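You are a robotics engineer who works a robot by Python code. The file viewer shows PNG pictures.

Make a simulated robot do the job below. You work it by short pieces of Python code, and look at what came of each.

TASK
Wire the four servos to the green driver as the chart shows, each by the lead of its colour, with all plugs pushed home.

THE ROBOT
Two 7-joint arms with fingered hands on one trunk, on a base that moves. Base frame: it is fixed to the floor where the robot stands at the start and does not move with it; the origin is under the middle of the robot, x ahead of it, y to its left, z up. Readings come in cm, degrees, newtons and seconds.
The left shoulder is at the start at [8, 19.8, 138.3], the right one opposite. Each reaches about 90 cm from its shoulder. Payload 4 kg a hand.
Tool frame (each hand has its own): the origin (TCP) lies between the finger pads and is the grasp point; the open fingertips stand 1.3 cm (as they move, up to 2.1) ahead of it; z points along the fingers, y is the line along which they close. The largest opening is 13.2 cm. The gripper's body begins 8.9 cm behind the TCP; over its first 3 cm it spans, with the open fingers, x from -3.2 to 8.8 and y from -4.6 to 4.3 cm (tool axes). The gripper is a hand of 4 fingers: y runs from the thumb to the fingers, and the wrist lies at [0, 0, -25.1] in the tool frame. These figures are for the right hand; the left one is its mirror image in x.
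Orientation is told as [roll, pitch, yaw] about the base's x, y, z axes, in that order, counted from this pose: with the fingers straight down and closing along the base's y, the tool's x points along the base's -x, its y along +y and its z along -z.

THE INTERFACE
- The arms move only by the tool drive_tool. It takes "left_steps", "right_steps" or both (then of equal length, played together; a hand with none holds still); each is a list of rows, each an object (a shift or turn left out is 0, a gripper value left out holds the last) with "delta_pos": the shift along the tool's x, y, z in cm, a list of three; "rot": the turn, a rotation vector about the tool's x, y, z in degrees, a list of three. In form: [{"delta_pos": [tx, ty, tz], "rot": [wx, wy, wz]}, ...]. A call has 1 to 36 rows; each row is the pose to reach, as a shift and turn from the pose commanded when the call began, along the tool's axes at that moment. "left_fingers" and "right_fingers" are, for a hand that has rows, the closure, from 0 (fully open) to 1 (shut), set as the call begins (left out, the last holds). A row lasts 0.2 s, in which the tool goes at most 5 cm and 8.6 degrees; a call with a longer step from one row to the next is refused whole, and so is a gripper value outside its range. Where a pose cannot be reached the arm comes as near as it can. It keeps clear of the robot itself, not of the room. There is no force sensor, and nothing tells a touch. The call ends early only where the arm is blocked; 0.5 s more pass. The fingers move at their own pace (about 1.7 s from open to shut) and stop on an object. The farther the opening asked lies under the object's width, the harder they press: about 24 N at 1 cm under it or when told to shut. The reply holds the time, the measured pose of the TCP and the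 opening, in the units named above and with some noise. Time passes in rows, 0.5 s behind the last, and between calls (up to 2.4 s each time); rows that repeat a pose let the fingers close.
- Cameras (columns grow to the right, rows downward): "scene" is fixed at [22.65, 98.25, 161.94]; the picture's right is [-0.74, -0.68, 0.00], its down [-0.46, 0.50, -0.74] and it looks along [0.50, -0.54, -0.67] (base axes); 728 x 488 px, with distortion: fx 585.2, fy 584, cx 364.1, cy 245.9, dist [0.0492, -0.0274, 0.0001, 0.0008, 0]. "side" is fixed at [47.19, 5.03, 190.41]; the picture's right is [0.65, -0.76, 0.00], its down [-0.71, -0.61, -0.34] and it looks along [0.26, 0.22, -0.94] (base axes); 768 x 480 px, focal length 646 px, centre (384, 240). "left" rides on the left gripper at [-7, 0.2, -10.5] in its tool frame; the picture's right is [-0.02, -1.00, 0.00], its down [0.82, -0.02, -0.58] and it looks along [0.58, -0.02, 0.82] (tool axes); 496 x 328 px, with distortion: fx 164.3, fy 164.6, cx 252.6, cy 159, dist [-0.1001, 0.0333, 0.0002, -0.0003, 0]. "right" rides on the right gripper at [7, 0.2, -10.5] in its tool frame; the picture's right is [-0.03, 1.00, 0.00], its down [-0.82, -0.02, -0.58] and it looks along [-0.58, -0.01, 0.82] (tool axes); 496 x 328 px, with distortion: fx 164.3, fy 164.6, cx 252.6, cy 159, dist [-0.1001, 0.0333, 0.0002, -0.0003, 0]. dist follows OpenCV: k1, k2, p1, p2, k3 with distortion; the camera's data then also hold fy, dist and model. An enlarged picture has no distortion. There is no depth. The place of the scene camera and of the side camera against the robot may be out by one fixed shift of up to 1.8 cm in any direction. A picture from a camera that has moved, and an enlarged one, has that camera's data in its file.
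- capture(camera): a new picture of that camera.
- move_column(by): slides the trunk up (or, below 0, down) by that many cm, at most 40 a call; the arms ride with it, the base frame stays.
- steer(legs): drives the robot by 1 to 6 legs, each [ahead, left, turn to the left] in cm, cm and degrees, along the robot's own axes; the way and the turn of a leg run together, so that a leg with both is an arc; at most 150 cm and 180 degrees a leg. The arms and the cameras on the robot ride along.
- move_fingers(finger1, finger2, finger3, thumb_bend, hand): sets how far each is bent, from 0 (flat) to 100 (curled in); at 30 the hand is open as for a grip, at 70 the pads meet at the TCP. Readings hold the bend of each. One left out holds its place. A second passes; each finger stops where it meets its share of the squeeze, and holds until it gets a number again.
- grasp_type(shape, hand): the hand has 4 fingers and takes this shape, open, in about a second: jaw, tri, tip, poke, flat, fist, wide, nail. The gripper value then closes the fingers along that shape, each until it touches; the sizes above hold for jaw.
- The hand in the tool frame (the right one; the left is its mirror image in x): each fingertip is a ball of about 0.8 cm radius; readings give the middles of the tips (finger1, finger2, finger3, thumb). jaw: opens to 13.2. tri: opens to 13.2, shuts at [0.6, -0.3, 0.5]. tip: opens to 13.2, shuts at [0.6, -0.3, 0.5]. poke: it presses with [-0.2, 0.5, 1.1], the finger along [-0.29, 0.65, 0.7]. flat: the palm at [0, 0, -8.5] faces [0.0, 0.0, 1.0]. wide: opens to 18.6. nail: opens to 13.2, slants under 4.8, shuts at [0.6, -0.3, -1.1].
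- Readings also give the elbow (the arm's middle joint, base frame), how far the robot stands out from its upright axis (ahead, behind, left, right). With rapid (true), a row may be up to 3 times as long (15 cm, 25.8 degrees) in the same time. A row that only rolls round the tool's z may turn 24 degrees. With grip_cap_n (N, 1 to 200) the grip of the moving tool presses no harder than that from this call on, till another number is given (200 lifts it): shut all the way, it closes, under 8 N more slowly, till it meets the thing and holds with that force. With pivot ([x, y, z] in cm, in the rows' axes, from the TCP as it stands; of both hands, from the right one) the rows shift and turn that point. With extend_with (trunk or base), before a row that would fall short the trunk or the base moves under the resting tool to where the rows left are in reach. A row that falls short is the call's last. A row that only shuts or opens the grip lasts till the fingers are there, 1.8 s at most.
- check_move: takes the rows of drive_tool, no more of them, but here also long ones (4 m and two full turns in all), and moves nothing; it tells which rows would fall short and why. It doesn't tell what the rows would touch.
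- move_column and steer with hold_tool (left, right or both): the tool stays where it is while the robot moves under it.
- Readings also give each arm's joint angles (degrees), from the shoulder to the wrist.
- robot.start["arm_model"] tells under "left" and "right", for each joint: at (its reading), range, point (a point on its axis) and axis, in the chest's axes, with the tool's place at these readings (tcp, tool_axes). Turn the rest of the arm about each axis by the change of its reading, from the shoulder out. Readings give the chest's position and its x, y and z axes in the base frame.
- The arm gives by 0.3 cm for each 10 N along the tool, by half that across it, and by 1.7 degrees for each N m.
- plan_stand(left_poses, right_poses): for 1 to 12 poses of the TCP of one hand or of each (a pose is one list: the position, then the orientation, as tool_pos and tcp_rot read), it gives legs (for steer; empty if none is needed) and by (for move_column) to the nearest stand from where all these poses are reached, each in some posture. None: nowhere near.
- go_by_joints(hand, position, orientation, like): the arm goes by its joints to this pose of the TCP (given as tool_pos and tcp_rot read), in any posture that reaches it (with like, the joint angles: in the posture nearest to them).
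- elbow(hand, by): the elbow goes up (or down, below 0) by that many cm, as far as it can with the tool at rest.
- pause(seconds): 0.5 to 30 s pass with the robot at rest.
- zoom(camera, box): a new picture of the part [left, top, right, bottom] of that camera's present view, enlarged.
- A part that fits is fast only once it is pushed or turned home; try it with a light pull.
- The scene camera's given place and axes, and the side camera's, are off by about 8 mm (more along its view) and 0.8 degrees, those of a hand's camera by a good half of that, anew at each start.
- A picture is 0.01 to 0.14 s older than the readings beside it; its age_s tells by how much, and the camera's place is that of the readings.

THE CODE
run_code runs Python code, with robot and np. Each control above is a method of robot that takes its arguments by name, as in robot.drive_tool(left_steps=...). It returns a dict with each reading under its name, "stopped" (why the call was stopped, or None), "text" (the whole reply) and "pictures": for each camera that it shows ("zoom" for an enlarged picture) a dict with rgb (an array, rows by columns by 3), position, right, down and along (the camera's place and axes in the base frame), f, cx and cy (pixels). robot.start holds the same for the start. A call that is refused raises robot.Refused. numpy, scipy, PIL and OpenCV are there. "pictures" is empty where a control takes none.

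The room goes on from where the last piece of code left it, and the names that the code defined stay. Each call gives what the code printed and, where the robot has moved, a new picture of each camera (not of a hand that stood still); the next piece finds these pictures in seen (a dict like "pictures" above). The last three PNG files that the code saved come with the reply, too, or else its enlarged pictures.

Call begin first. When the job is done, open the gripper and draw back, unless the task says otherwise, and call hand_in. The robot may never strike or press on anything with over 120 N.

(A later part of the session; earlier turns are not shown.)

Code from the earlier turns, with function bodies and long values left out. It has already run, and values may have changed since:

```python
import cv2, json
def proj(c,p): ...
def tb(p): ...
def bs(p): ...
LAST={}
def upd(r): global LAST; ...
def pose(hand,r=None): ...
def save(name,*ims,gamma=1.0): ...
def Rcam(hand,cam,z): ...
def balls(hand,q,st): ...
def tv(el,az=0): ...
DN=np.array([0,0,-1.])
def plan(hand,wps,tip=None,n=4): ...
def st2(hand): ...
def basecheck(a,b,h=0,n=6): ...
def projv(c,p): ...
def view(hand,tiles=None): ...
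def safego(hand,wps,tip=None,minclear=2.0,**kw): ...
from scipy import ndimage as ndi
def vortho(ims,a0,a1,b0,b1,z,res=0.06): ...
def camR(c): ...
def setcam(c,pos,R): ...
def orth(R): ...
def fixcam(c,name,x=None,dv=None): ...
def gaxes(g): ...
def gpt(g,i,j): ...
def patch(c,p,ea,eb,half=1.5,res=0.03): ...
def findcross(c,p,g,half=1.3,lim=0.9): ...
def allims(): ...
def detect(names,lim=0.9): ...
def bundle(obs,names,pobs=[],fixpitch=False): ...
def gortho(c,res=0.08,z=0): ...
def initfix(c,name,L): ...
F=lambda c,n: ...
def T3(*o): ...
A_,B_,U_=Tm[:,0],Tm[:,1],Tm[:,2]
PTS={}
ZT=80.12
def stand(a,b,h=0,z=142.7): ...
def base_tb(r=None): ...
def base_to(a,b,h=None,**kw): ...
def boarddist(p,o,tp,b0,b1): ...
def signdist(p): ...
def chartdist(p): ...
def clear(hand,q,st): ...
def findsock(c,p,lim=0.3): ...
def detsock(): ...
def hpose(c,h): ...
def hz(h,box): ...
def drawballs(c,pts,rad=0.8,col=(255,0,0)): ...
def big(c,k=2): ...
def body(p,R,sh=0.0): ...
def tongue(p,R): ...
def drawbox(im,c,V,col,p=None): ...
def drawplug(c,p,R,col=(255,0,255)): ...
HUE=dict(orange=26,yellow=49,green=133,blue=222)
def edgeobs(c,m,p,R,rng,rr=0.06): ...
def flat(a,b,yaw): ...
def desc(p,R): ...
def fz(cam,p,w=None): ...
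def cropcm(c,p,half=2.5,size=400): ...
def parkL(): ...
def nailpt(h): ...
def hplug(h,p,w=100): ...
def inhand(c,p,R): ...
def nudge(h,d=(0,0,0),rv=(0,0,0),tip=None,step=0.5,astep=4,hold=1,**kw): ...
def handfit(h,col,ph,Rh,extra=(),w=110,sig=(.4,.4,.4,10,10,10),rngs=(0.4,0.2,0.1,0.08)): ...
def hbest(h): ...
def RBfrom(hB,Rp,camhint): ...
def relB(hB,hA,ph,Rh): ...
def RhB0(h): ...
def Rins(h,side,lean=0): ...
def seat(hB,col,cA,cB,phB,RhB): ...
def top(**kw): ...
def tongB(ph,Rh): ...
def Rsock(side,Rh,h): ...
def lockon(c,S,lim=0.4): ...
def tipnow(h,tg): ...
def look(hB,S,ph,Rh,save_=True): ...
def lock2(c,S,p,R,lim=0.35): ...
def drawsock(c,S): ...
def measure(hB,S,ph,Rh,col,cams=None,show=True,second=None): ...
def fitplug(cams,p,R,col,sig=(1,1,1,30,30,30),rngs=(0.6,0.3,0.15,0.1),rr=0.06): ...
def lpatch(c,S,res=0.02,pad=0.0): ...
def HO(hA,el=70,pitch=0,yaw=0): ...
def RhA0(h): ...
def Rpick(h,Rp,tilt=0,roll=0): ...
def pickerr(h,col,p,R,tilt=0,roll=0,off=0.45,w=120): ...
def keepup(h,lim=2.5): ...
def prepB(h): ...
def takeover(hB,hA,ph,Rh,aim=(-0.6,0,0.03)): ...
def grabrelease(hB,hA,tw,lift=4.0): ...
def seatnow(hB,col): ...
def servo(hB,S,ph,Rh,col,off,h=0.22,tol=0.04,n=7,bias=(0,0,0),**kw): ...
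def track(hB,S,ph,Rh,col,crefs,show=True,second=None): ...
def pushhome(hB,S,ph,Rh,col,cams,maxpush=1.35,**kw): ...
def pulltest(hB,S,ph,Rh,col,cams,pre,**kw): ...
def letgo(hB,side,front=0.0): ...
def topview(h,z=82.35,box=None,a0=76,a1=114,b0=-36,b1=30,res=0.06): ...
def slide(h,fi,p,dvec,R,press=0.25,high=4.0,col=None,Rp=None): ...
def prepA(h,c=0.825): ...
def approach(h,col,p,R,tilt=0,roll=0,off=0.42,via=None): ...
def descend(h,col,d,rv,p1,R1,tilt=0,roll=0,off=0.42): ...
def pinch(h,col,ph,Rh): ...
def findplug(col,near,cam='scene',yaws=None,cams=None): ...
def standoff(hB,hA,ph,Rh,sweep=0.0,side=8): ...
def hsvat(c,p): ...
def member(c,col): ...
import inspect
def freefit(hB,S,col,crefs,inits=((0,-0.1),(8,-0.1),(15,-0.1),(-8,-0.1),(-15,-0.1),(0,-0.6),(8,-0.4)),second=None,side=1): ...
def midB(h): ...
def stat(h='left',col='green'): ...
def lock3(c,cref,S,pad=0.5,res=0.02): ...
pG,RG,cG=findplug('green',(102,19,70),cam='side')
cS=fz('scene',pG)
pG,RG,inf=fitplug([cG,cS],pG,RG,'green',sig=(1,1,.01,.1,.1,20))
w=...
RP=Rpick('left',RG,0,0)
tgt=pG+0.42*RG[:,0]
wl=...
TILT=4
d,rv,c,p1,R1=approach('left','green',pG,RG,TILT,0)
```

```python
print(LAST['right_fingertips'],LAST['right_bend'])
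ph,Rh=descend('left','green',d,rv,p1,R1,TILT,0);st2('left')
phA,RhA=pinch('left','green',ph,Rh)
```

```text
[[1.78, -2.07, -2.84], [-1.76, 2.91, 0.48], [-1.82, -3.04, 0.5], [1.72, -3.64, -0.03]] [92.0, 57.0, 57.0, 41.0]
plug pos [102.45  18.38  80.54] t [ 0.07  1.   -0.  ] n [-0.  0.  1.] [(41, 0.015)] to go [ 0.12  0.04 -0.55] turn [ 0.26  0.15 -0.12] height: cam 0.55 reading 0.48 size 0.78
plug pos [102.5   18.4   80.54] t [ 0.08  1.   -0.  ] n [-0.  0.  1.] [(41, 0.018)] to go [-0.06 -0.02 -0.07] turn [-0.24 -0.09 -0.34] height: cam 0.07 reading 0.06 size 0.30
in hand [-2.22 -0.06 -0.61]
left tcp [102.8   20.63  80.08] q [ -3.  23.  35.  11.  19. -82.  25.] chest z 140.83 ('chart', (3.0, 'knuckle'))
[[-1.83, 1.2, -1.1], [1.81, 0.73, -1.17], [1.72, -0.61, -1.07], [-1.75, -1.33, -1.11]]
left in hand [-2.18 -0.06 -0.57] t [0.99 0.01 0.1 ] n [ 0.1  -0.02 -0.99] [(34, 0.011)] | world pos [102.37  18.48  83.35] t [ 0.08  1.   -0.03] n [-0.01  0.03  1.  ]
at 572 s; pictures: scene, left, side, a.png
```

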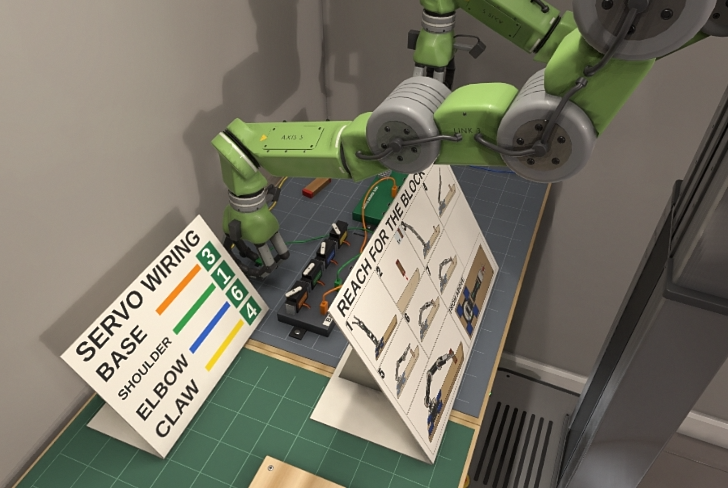

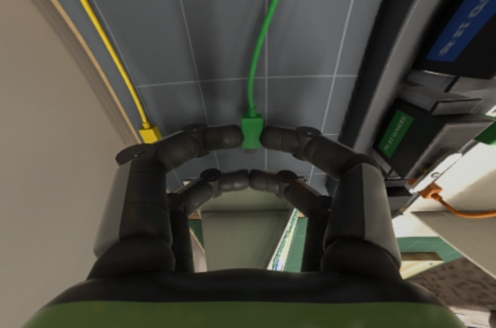

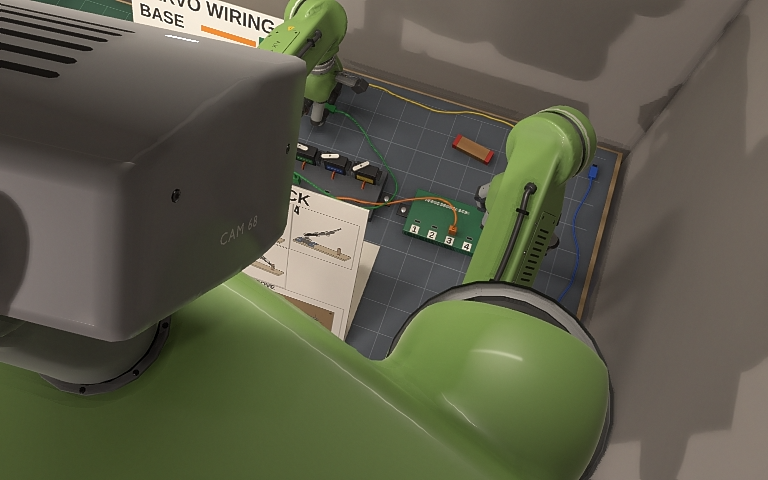

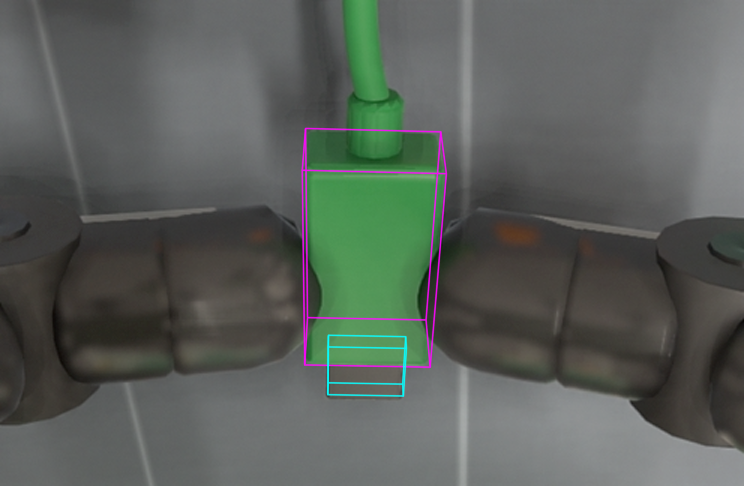

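```python
RA=HO('left',70,30,10)@RhA.T;G=bs([95,5.5,98])
w=[(bs([100.5,16,92]),Rcam('left',[0,-1,0],DN)),(bs([97,7,97]),Rcam('left',[1,-.3,0],[0,-.2,-1])),(G,RA)]
safego('left',w,tip=phA,step=2,hold=1);top(hold_tool='both');keepup('left',3);st2('left')
upd(robot.move_fingers(thumb_bend=35,hand='right'));upd(robot.move_fingers(finger1=92,finger2=58,finger3=58,thumb_bend=43,hand='right'));upd(robot.pause(seconds=0.5));print(LAST['right_fingertips'],LAST['right_bend'])
c,p1,R1,phA,RhA=handfit('left','green',phA,RhA,sig=(.2,.2,.08,5,6,4),rngs=(0.3,0.15,0.08))
save('a',drawplug(big(c,1.5),p1,R1),gamma=0.8)
```

```text
chest 142.13
left tcp [94.56  6.25 96.01] q [   6.    5.   64.    4.   90. -116.   37.] chest z 142.13 ('sign', (5.3, 'arm3'))
[[1.78, -2.07, -2.84], [-1.76, 2.91, 0.48], [-1.82, -3.04, 0.5], [1.79, -4.75, 0.22]] [92.0, 57.0, 57.0, 36.0]
left in hand [-2.17 -0.05 -0.56] t [0.99 0.02 0.12] n [ 0.12 -0.03 -0.99] [(24, 0.029)] | world pos [95.01  5.33 98.09] t [-0.24  0.51 -0.83] n [0.14 0.86 0.49]
at 582 s; pictures: scene, right, left, side, a.png
```

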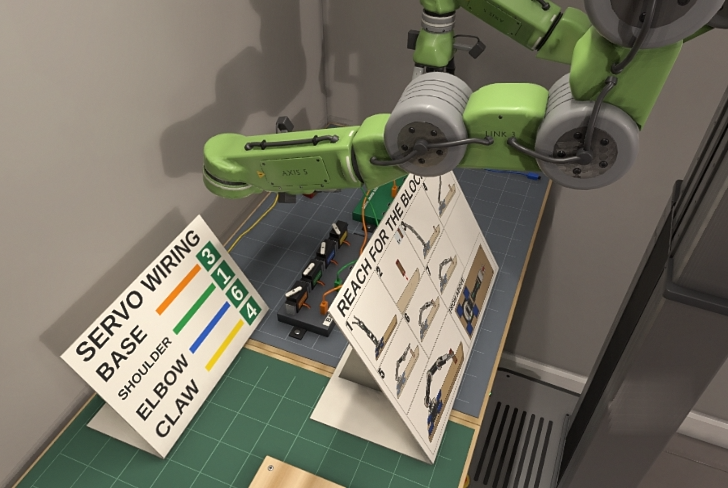

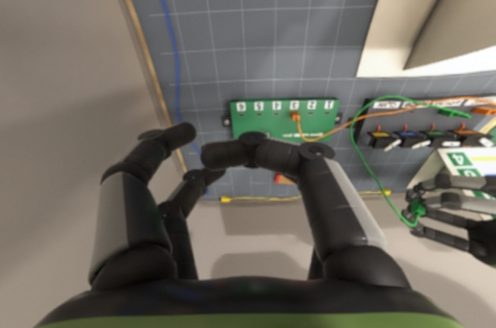

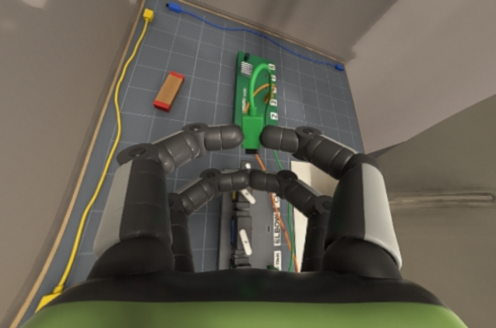

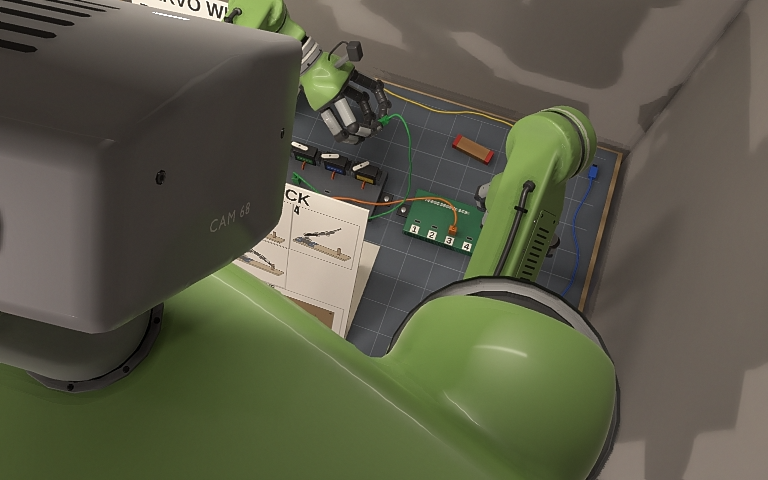

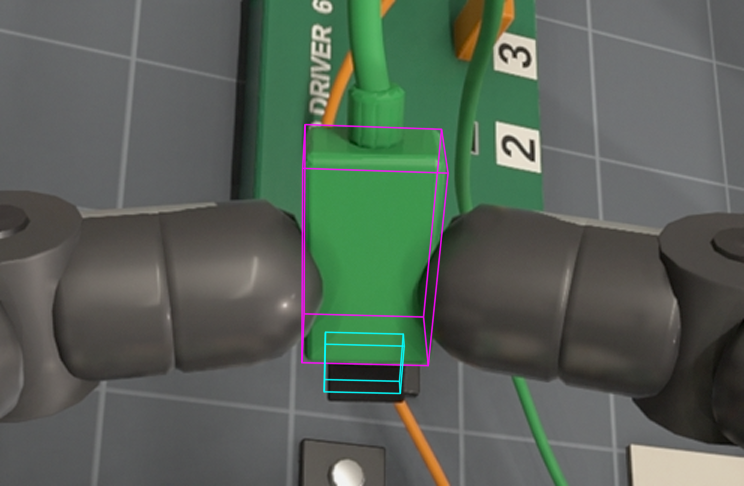

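```python
hsv=cv2.cvtColor(cv2.GaussianBlur(c['rgb'].astype(np.float32)/255,(0,0),1.0),cv2.COLOR_RGB2HSV)
for nm,(u,v) in dict(plug=(250,140),plug2=(250,220),rear=(215,100),side=(291,125),board=(190,40),board2=(330,130),board3=(300,60),bside=(166,80)).items(): print(nm,hsv[v-2:v+3,u-2:u+3].reshape(-1,3).mean(0).round(2))
print(HUE)
cr=hplug('right',PTS['d1'],120)
hsv=cv2.cvtColor(cv2.GaussianBlur(cr['rgb'].astype(np.float32)/255,(0,0),1.0),cv2.COLOR_RGB2HSV)
u,v=proj(cr,PTS['d1']+1.5*A_);print(hsv[int(v)-2:int(v)+3,int(u)-2:int(u)+3].reshape(-1,3).mean(0))
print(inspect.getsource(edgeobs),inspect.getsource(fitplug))
save('a',big(cr,2)['rgb'])
```

```text
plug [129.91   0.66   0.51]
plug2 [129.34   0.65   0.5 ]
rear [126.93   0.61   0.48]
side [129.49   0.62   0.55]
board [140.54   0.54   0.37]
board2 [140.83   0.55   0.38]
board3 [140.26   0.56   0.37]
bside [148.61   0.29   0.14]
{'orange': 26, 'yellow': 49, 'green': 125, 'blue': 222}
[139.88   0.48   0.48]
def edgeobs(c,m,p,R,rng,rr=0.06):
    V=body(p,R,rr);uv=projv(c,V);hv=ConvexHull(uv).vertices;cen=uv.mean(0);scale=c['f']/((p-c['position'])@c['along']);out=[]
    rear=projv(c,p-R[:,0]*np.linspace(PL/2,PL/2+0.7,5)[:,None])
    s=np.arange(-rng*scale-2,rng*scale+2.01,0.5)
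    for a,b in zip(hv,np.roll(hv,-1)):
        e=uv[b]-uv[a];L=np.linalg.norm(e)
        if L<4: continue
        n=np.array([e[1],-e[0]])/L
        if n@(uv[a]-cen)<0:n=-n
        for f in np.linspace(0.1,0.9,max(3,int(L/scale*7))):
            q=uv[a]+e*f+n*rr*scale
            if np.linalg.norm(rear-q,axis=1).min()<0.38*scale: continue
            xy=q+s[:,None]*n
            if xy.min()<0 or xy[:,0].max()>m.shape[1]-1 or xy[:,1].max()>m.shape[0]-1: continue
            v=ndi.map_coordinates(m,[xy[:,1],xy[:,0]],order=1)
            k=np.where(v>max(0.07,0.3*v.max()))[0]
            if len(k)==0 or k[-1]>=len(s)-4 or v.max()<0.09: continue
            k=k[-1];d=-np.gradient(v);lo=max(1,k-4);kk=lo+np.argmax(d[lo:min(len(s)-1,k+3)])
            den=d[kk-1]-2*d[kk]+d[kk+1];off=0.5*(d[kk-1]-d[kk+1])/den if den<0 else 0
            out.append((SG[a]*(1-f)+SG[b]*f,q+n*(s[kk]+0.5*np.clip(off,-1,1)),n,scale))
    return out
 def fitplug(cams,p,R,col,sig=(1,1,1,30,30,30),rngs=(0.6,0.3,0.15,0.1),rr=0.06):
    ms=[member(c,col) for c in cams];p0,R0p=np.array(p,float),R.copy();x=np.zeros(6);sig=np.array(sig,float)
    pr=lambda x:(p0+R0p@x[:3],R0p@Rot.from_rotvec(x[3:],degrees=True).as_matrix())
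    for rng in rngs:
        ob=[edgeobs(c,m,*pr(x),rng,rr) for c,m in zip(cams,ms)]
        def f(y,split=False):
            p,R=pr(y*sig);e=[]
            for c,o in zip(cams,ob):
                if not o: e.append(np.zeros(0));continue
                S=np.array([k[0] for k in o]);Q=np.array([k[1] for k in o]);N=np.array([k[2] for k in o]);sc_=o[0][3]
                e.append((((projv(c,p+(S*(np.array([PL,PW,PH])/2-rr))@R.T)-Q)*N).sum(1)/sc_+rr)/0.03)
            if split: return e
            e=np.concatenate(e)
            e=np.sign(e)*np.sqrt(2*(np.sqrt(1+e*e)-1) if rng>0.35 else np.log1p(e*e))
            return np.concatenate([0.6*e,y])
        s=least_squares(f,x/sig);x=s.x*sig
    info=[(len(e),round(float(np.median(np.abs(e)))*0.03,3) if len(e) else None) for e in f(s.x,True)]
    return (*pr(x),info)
at 582 s; pictures: a.png
```

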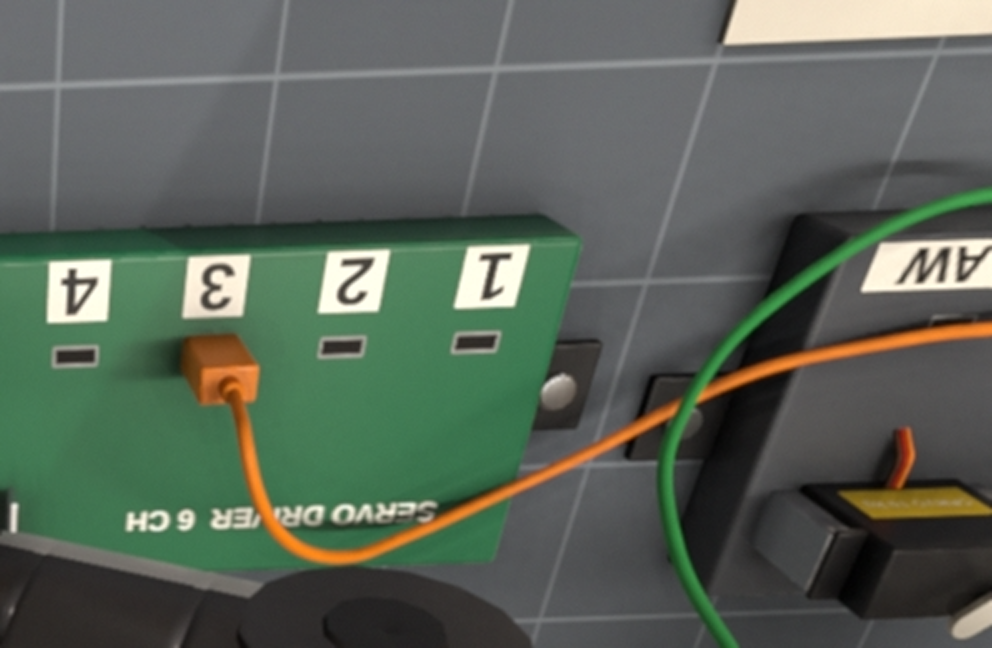

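```python
member0=member
def member(c,col):
    m=member0(c,col)
    if col=='green':
        hsv=cv2.cvtColor(cv2.GaussianBlur(c['rgb'].astype(np.float32)/255,(0,0),1.0),cv2.COLOR_RGB2HSV)
        m=m*np.clip((137.5-hsv[...,0])/5,0,1)
    return m
c,p1,R1,phA,RhA=handfit('left','green',phA,RhA,sig=(.2,.2,.08,5,6,4),rngs=(0.3,0.15,0.08))
tw=standoff('right','left',phA,RhA,sweep=3)
e,Gw,Rp,Rb=relB('right','left',phA,RhA)
c1=hplug('left',Gw-1.5*tw,160);c2=hplug('right',Gw-1.0*tw,160)
save('a',big(c1,1.5)['rgb'],big(c2,1.5)['rgb'],gamma=0.8);print(LAST['right_fingertips'])
```

```text
left in hand [-2.17 -0.06 -0.56] t [0.99 0.02 0.1 ] n [ 0.1  -0.03 -0.99] [(34, 0.01)] | world pos [95.01  5.32 98.09] t [-0.25  0.52 -0.82] n [0.14 0.85 0.5 ]
right tcp [ 94.36   3.68 101.03] q [ -10.    5.   65.   24.   82. -131.  -24.] chest z 141.68 ('back', (8.9, 'wrist'))
left tcp [94.62  6.28 96.01] q [   6.    4.   66.    4.   90. -116.   38.] chest z 141.68 ('sign', (5.0, 'arm3'))
B tip in plug axes (t,w,n) [-2.56 -0.14 -0.07] B z [1.   0.01 0.  ] B y [-0.  0.  1.]
[[1.78, -2.07, -2.84], [-1.76, 2.91, 0.48], [-1.82, -3.04, 0.5], [1.82, -3.95, 0.0]]
at 591 s; pictures: scene, right, side, a.png
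```

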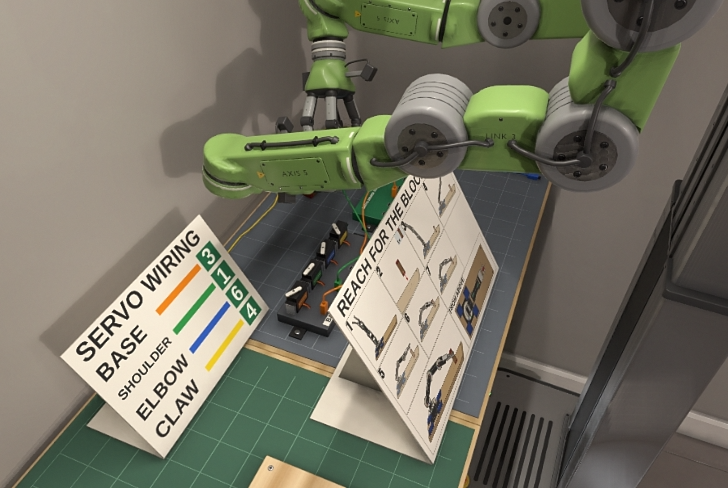

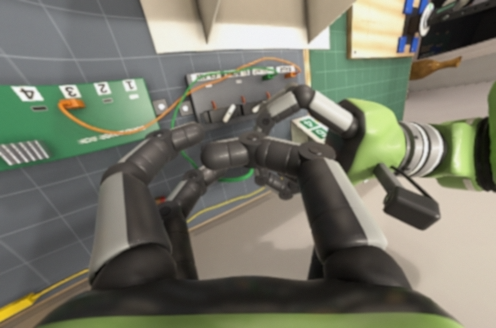

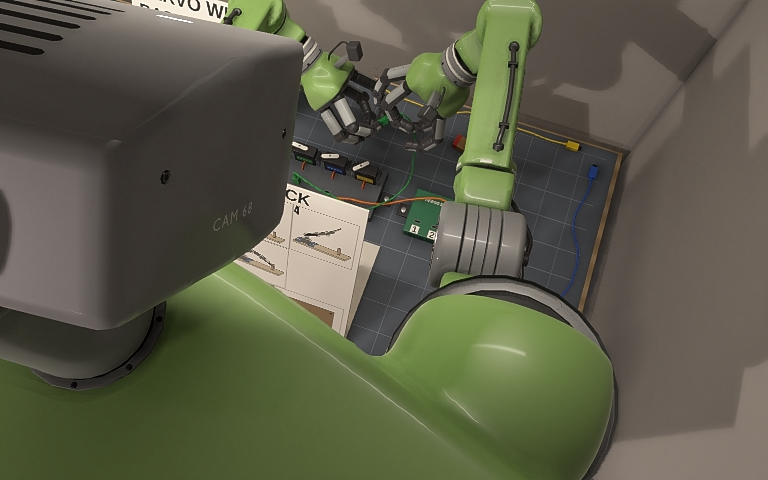

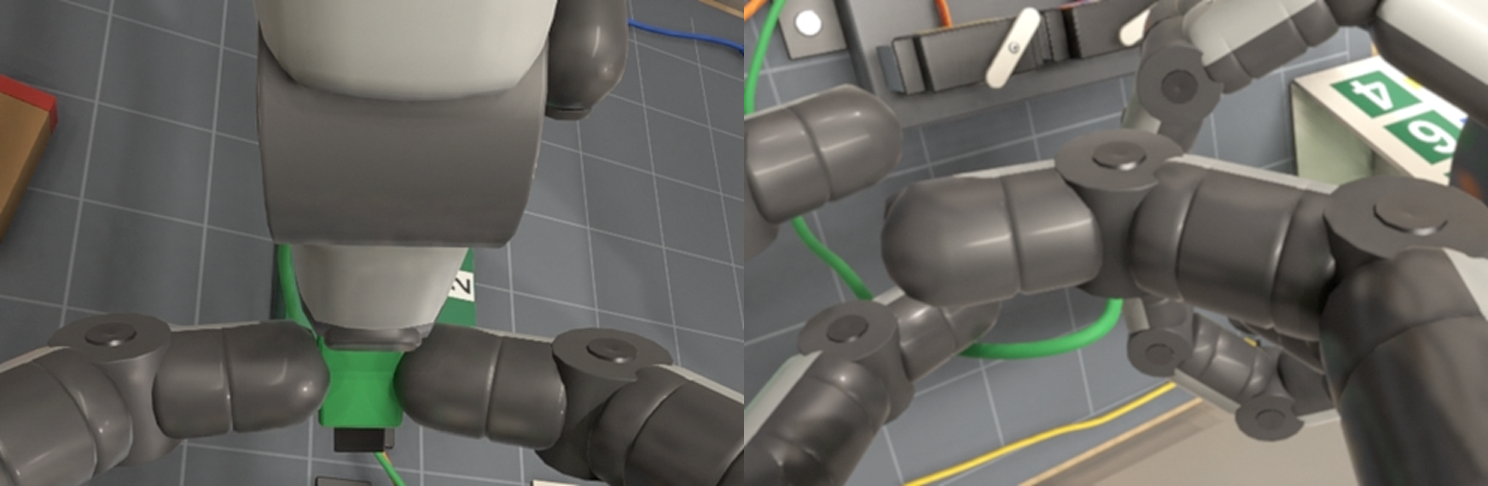

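```python
exec(inspect.getsource(grabrelease).replace("finger2=73,finger3=73","finger2=71.5,finger3=71.5"))
Gw,Rp=takeover('right','left',phA,RhA,aim=(-0.45,0,0.03))
c1=hplug('left',Gw-0.5*tw,120);c2=fz('side',Gw)
save('a',big(c1,1.5)['rgb'],cropcm(c2,Gw,5,486)['rgb'],gamma=0.8)
```

```text
B tip in plug axes (t,w,n) [-2.55 -0.11 -0.07] B z [1.   0.01 0.  ] B y [-0.  0.  1.]
B tip in plug axes (t,w,n) [-0.43  0.01  0.16] B z [1.   0.01 0.  ] B y [-0.  0.  1.]
B tip in plug axes (t,w,n) [-0.42  0.14 -0.09] B z [1.   0.01 0.  ] B y [-0.  0.  1.]
[[1.78, -2.07, -2.84], [-1.81, 1.78, 0.48], [-1.77, -1.83, 0.48], [1.82, -4.2, 0.11]]
at 602 s; pictures: scene, right, side, a.png
```

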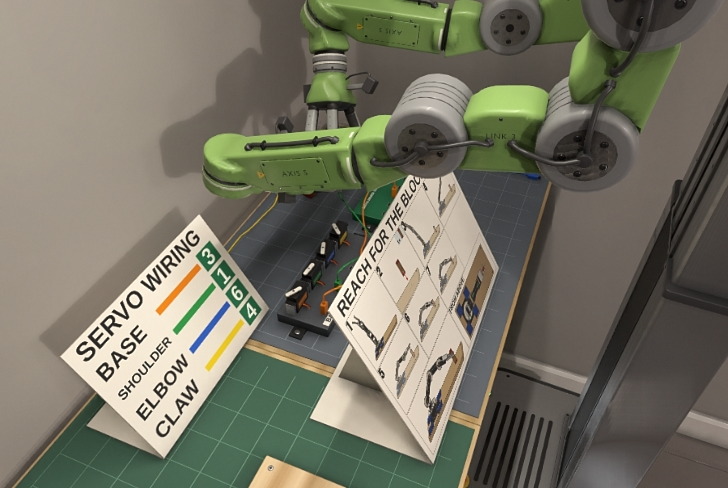

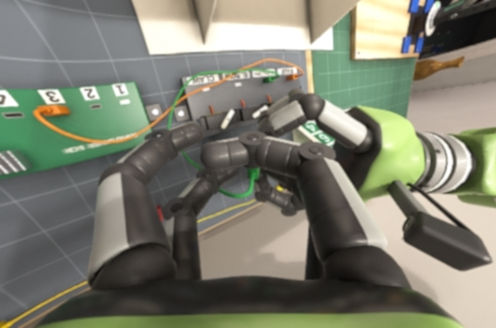

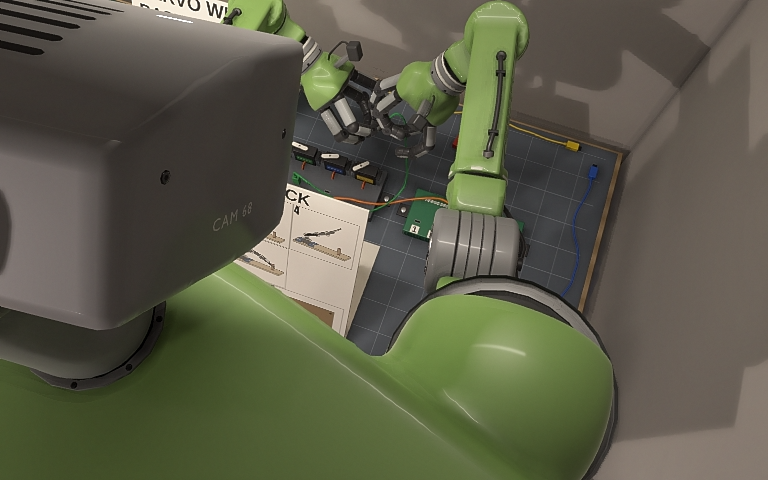

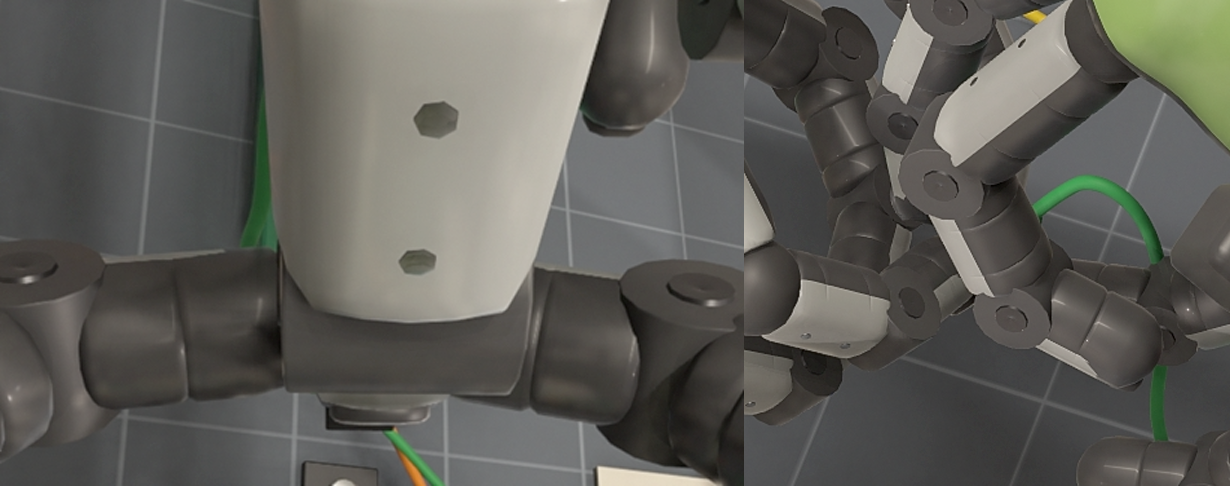

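```python
grabrelease('right','left',tw,4)
phB,RhB=seatnow('right','green');print(phB,RhB[:,0],LAST['right_bend'])
```

```text
[[1.78, -2.07, -2.84], [-1.77, 1.22, 0.63], [-1.82, -0.79, 0.61], [1.78, -4.31, 0.2]] [[-1.83, 1.2, -1.1], [1.81, 0.73, -1.17], [1.72, -0.61, -1.07], [-1.83, -1.29, -1.16]]
[[-1.88, 2.71, -1.04], [1.81, 2.58, -1.12], [1.79, -2.56, -1.1], [-1.75, -2.64, -1.06]]
[[1.71, 2.66, 0.43], [-1.84, 1.19, 0.67], [-1.81, -0.78, 0.52], [1.82, -3.03, 0.6]]
from A [-1.81  0.03  1.03] [-0.1   0.03  1.49] [(14, 0.007)] | from B [-1.8   0.3   1.04] [0.75 1.44 1.49] [(33, 0.008)]
[-1.8   0.3   1.04] [ 0.03 -0.02  1.  ] [59.0, 67.0, 70.0, 57.0]
at 610 s; pictures: scene, right, left, side, a.png
```

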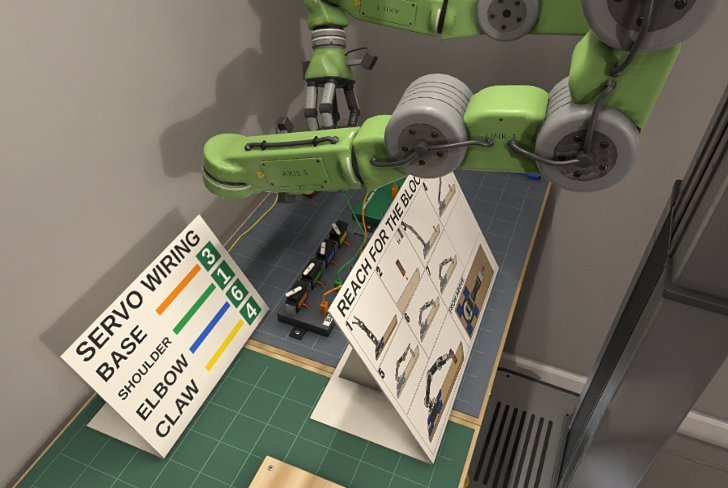

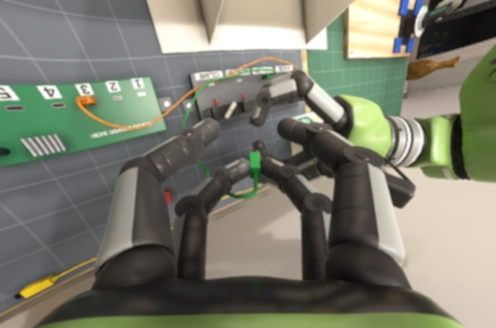

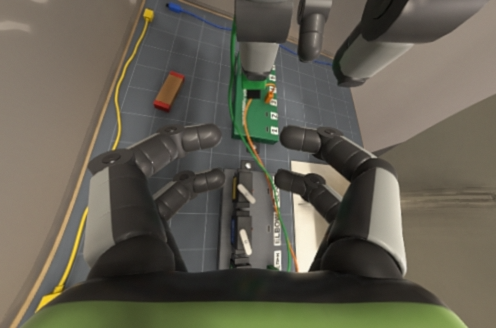

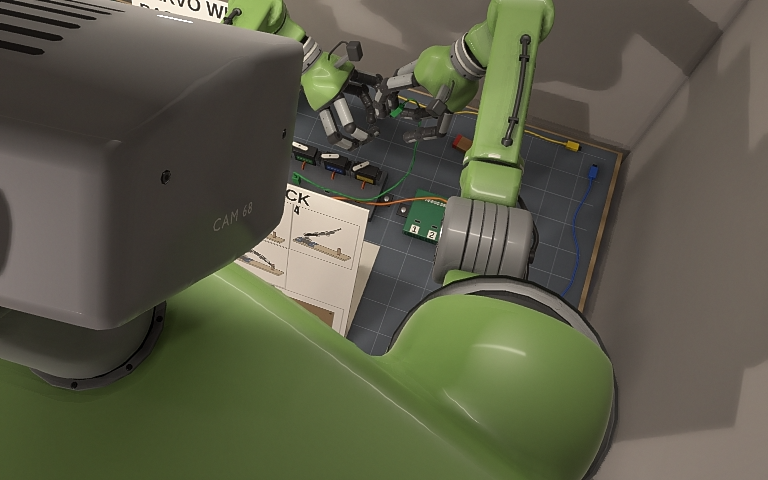

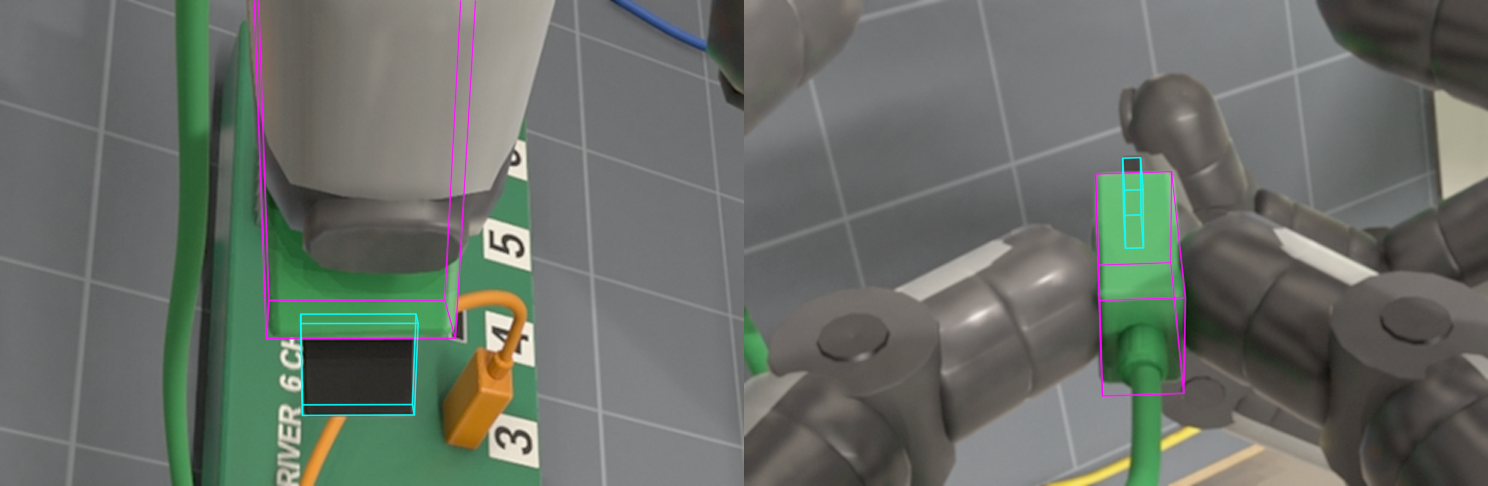

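```python
def cable3d(col,cams,bb,ar=(78,100),zr=(80,97),res=0.15,thr=0.25):
    ms=[]
    for c in cams:
        m=member(c,col)>0.1;ms.append(ndi.distance_transform_edt(~m))
    aa,zz=np.meshgrid(np.arange(*ar,res),np.arange(*zr,res),indexing='ij');out=[]
    for b in bb:
        pts=aa.reshape(-1,1)*A_+b*B_+zz.reshape(-1,1)*U_;tot=0
        for c,m in zip(cams,ms):
            uv=projv(c,pts);sc_=c['f']/np.maximum((pts-c['position'])@c['along'],1)
            d=ndi.map_coordinates(m,[uv[:,1],uv[:,0]],order=1,mode='constant',cval=1e3)/sc_;tot=tot+np.minimum(d,1.0)
        k=tot.argmin();sel=(tot<tot[k]+0.03)&(np.linalg.norm(pts-pts[k],axis=1)<1.5);q=tb(pts[sel].mean(0));out.append(q)
        print(col,q.round(1),'miss %.2f'%tot[k])
    return np.array(out)
cl=hplug('left',PTS['d1']+bs([2,3,2]),260);cr=hplug('right',PTS['d1']+bs([2,3,2]),260)
save('a',cl['rgb'],cr['rgb'])
o3=cable3d('orange',[cl,cr],np.arange(-9,10,1.5))
```

```text
orange [87.2 -9.  85.6] miss 0.00
orange [90.9 -7.5 82.5] miss 0.00
orange [91.4 -6.  83.6] miss 0.00
orange [91.3 -4.5 83.2] miss 0.00
orange [91. -3. 83.] miss 0.00
orange [90.3 -1.5 82.6] miss 0.00
orange [89.6  0.  82.6] miss 0.00
orange [88.7  1.5 82.7] miss 0.00
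orange [88.  3. 83.] miss 0.00
orange [87.3  4.5 82.7] miss 0.00
orange [89.6  6.  88. ] miss 0.27
orange [86.7  7.5 83.8] miss 0.09
orange [90.2  9.  91. ] miss 0.00
at 610 s; pictures: a.png
```

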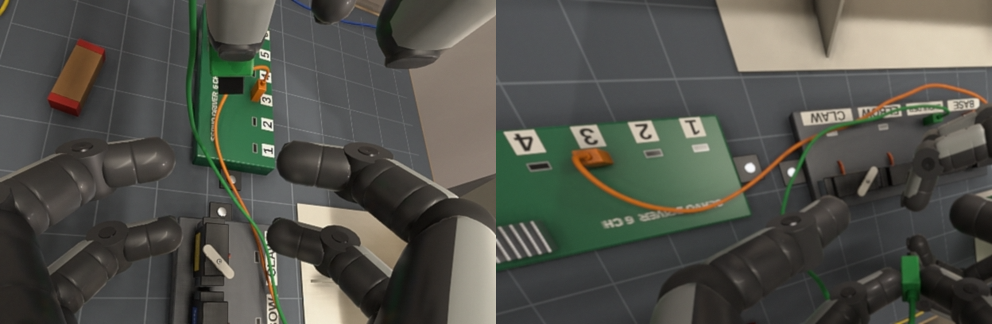

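```python
S=PTS['d1'];pa,Ra=pose('left')
safego('left',[(pa-6*Ra[:,2],None)],step=2);keepup('left',3)
RI=Rsock(-1,RhB,'right');tg=tongB(phB,RhB)
w=[(bs([92,0,97]),Rcam('right',[-1,-.6,0],DN)),(bs([88,-2,94]),RI),(S+[0,0,5],RI)]
plan('right',w,tip=tg)
safego('right',w,tip=tg,step=2,hold=1);st2('right');print(LAST['right_fingertips'])
wl=[(bs([91,9,93]),Rcam('left',[.25,0,1],[-.2,-1,-.75]))]
plan('left',wl)
```

```text
[  -9.    8.   80.    2.   78. -125.  -32.] 0.0 ('back', (8.4, 'wrist'))
   [ -24.  -20.   95.   24.   42. -122.  -57.] 0.01 ('sign', (8.2, 'cam'))
   [ -20.  -29.   95.   30.   42. -119. -122.] 0.0 ('sign', (7.7, 'palm'))
   [ -18.  -32.   95.   21.   34. -102. -133.] 0.0 ('sign', (7.6, 'palm'))
right tcp [87.12 -6.02 90.05] q [ -18.  -18.   48.   72.   48. -129. -118.] chest z 140.82 ('sign', (7.6, 'arm4'))
[[1.85, 2.98, 0.56], [-1.76, 1.3, 0.7], [-1.76, -0.69, 0.51], [1.82, -3.03, 0.6]]
   [  12.    7.   69.    2.   95. -127.   44.] 0.0 ('sign', (7.1, 'arm3'))
   [  10.   -7.   75.    2.   87. -114.   28.] 0.0 ('sign', (2.9, 'arm4'))
at 616 s; pictures: scene, right, left, side
```

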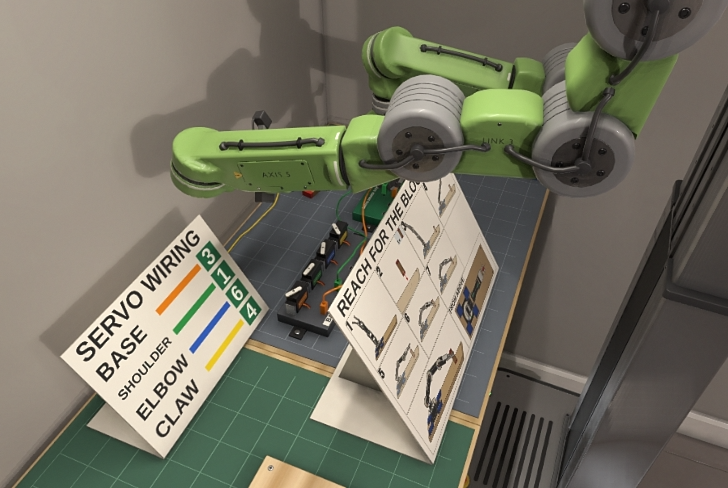

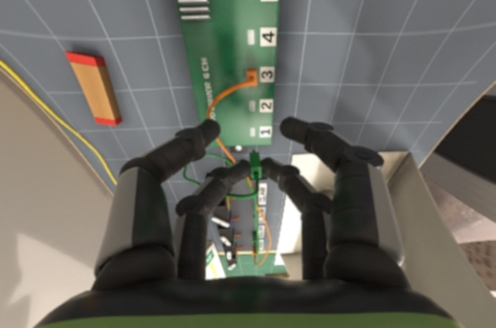

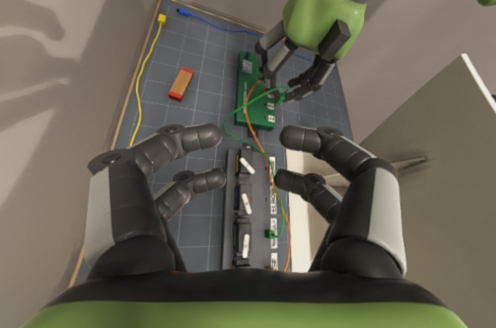

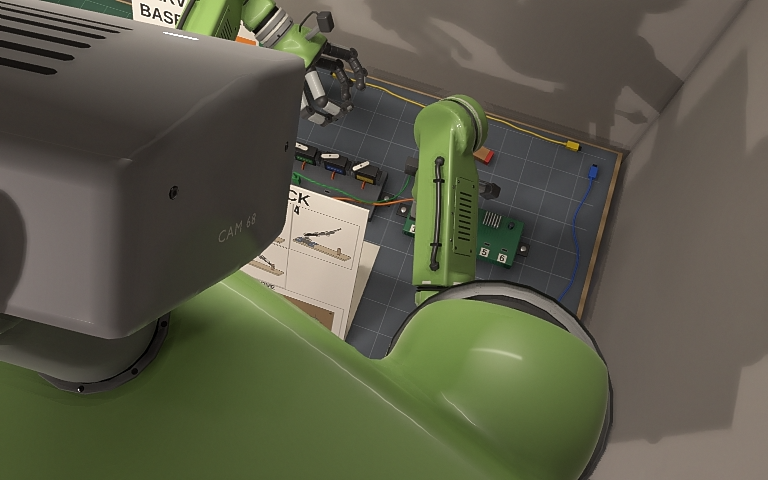

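```python
top(hold_tool='both')
safego('left',[(bs([91.5,9,94]),Rcam('left',[.25,0,1],[-.2,-1,-.75]))],step=2);keepup('left',3);st2('left')
pt,Rt=tipnow('right',tg);nudge('right',S+[0,0,1.2]-pt,step=0.8,hold=2);st2('right')
off,cams,Rw=measure('right',S,phB,RhB,'green');print(LAST['right_fingertips'])
```

```text
chest 142.16
elbow (3.7, 'arm4')
left tcp [91.51  9.12 93.87] q [  10.   -5.   70.    6.   87. -114.   28.] chest z 142.78 ('sign', (3.7, 'arm4'))
right tcp [87.09 -5.48 86.19] q [ -18.  -14.   40.   68.   40. -116. -125.] chest z 142.77 ('sign', (6.2, 'arm4'))
B (34, 50.7, [-0.12, -0.09, -0.05]) [(34, 0.021)] A (38, 61.0, [0.06, -0.22, 0.14]) [(24, 0.031)]
  offset [0.04 0.27 0.94] gap [0.02, 0.02] | B alone [0.02 0.2  1.04] reading [-0.04  0.21  1.11] t [ 0.03 -0.01 -1.  ] w [ 0.01 -1.    0.01] seat [-1.78  0.35  1.04]
[[1.85, 2.98, 0.56], [-1.76, 1.3, 0.7], [-1.76, -0.69, 0.51], [1.82, -3.03, 0.6]]
at 621 s; pictures: scene, right, left, side, a.png
```

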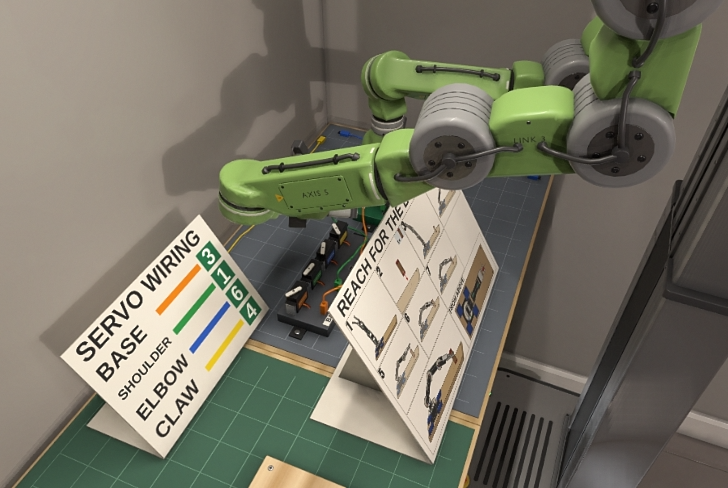

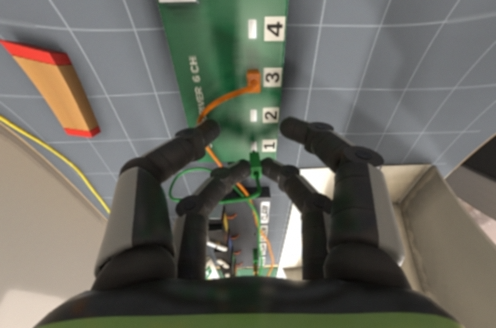

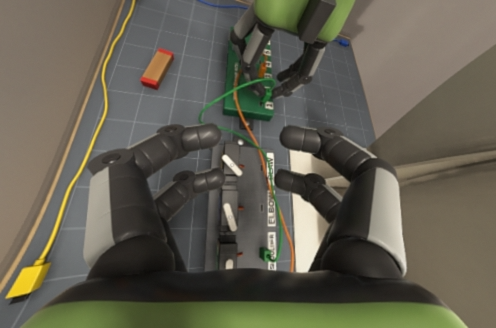

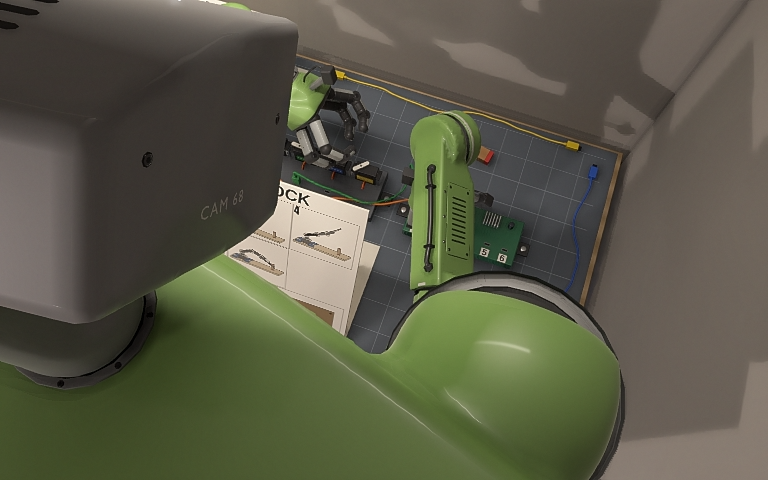

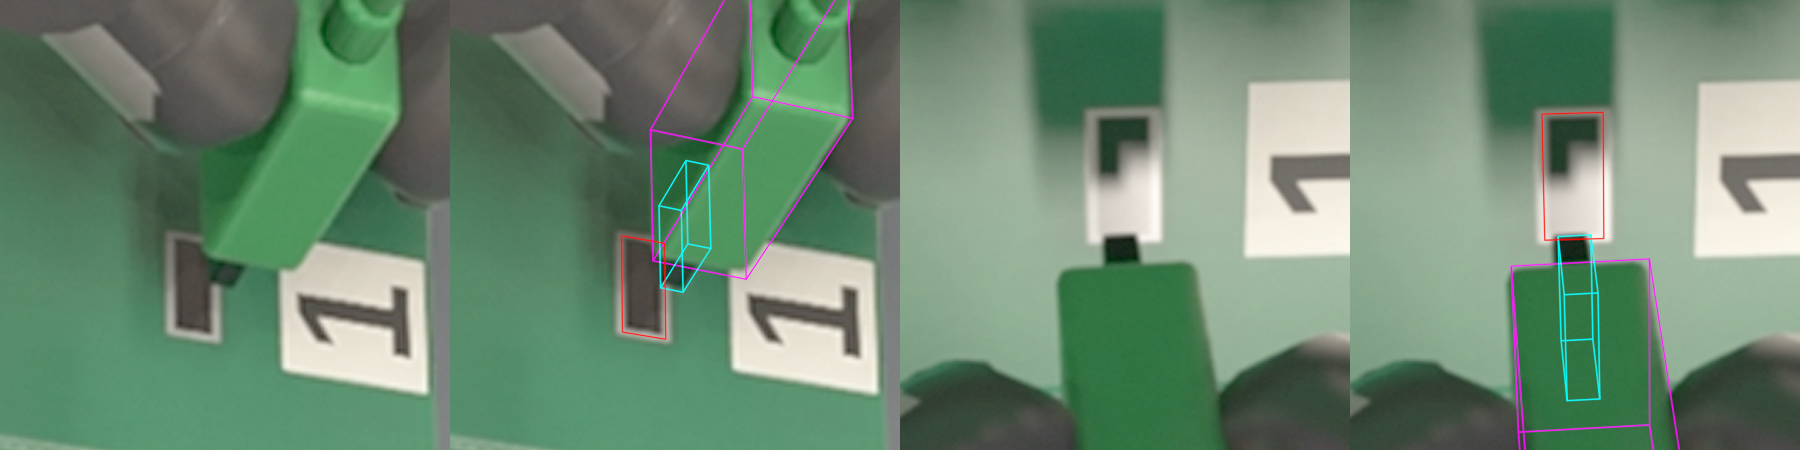

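```python
phB=np.array([-1.78,0.35,1.04]);tg=tongB(phB,RhB)
rv=np.degrees(np.cross(Rw[:,0],-U_));print(tb(rv))
nudge('right',np.array([0,0,.45])-off,rv=rv*0.8,tip=tg,hold=2)
off,cams,Rw=measure('right',S,phB,RhB,'green',show=False)
off,cams,ok=servo('right',S,phB,RhB,'green',off);print(ok)
off,cams,Rw=measure('right',S,phB,RhB,'green',cams=cams)
```

```text
[0.43 1.71 0.  ]
B (24, 54.2, [-0.17, 0.09, 0.07]) [(33, 0.012)] A (32, 71.5, [0.06, -0.23, 0.15]) [(22, 0.025)]
  offset [0.01 0.   0.5 ] gap [0.01, 0.01] | B alone [ 0.01 -0.11  0.67] reading [-0.05 -0.13  0.77] t [-0.    0.01 -1.  ] w [ 0.01 -1.   -0.01] seat [-1.79  0.36  1.04]
B (14, 50.2, [-0.15, -0.01, 0.0]) [(33, 0.023)] A (30, 61.6, [0.08, -0.23, 0.14]) [(27, 0.029)]
  offset [ 0.02 -0.04  0.18] gap [0.02, 0.02] | B alone [ 0.01 -0.21  0.43] reading [-0.12 -0.21  0.52] t [ 0.01  0.   -1.  ] w [ 0.01 -1.   -0.  ] seat [-1.76  0.35  1.04]
True
B (15, 48.4, [0.0, 0.0, 0.0]) [(33, 0.023)] A (30, 65.8, [0.0, 0.0, -0.0]) [(27, 0.029)]
  offset [ 0.02 -0.04  0.18] gap [0.02, 0.02] | B alone [ 0.01 -0.21  0.43] reading [-0.12 -0.21  0.52] t [ 0.01  0.   -1.  ] w [ 0.01 -1.   -0.  ] seat [-1.76  0.35  1.04]
at 622 s; pictures: scene, right, side, a.png
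```

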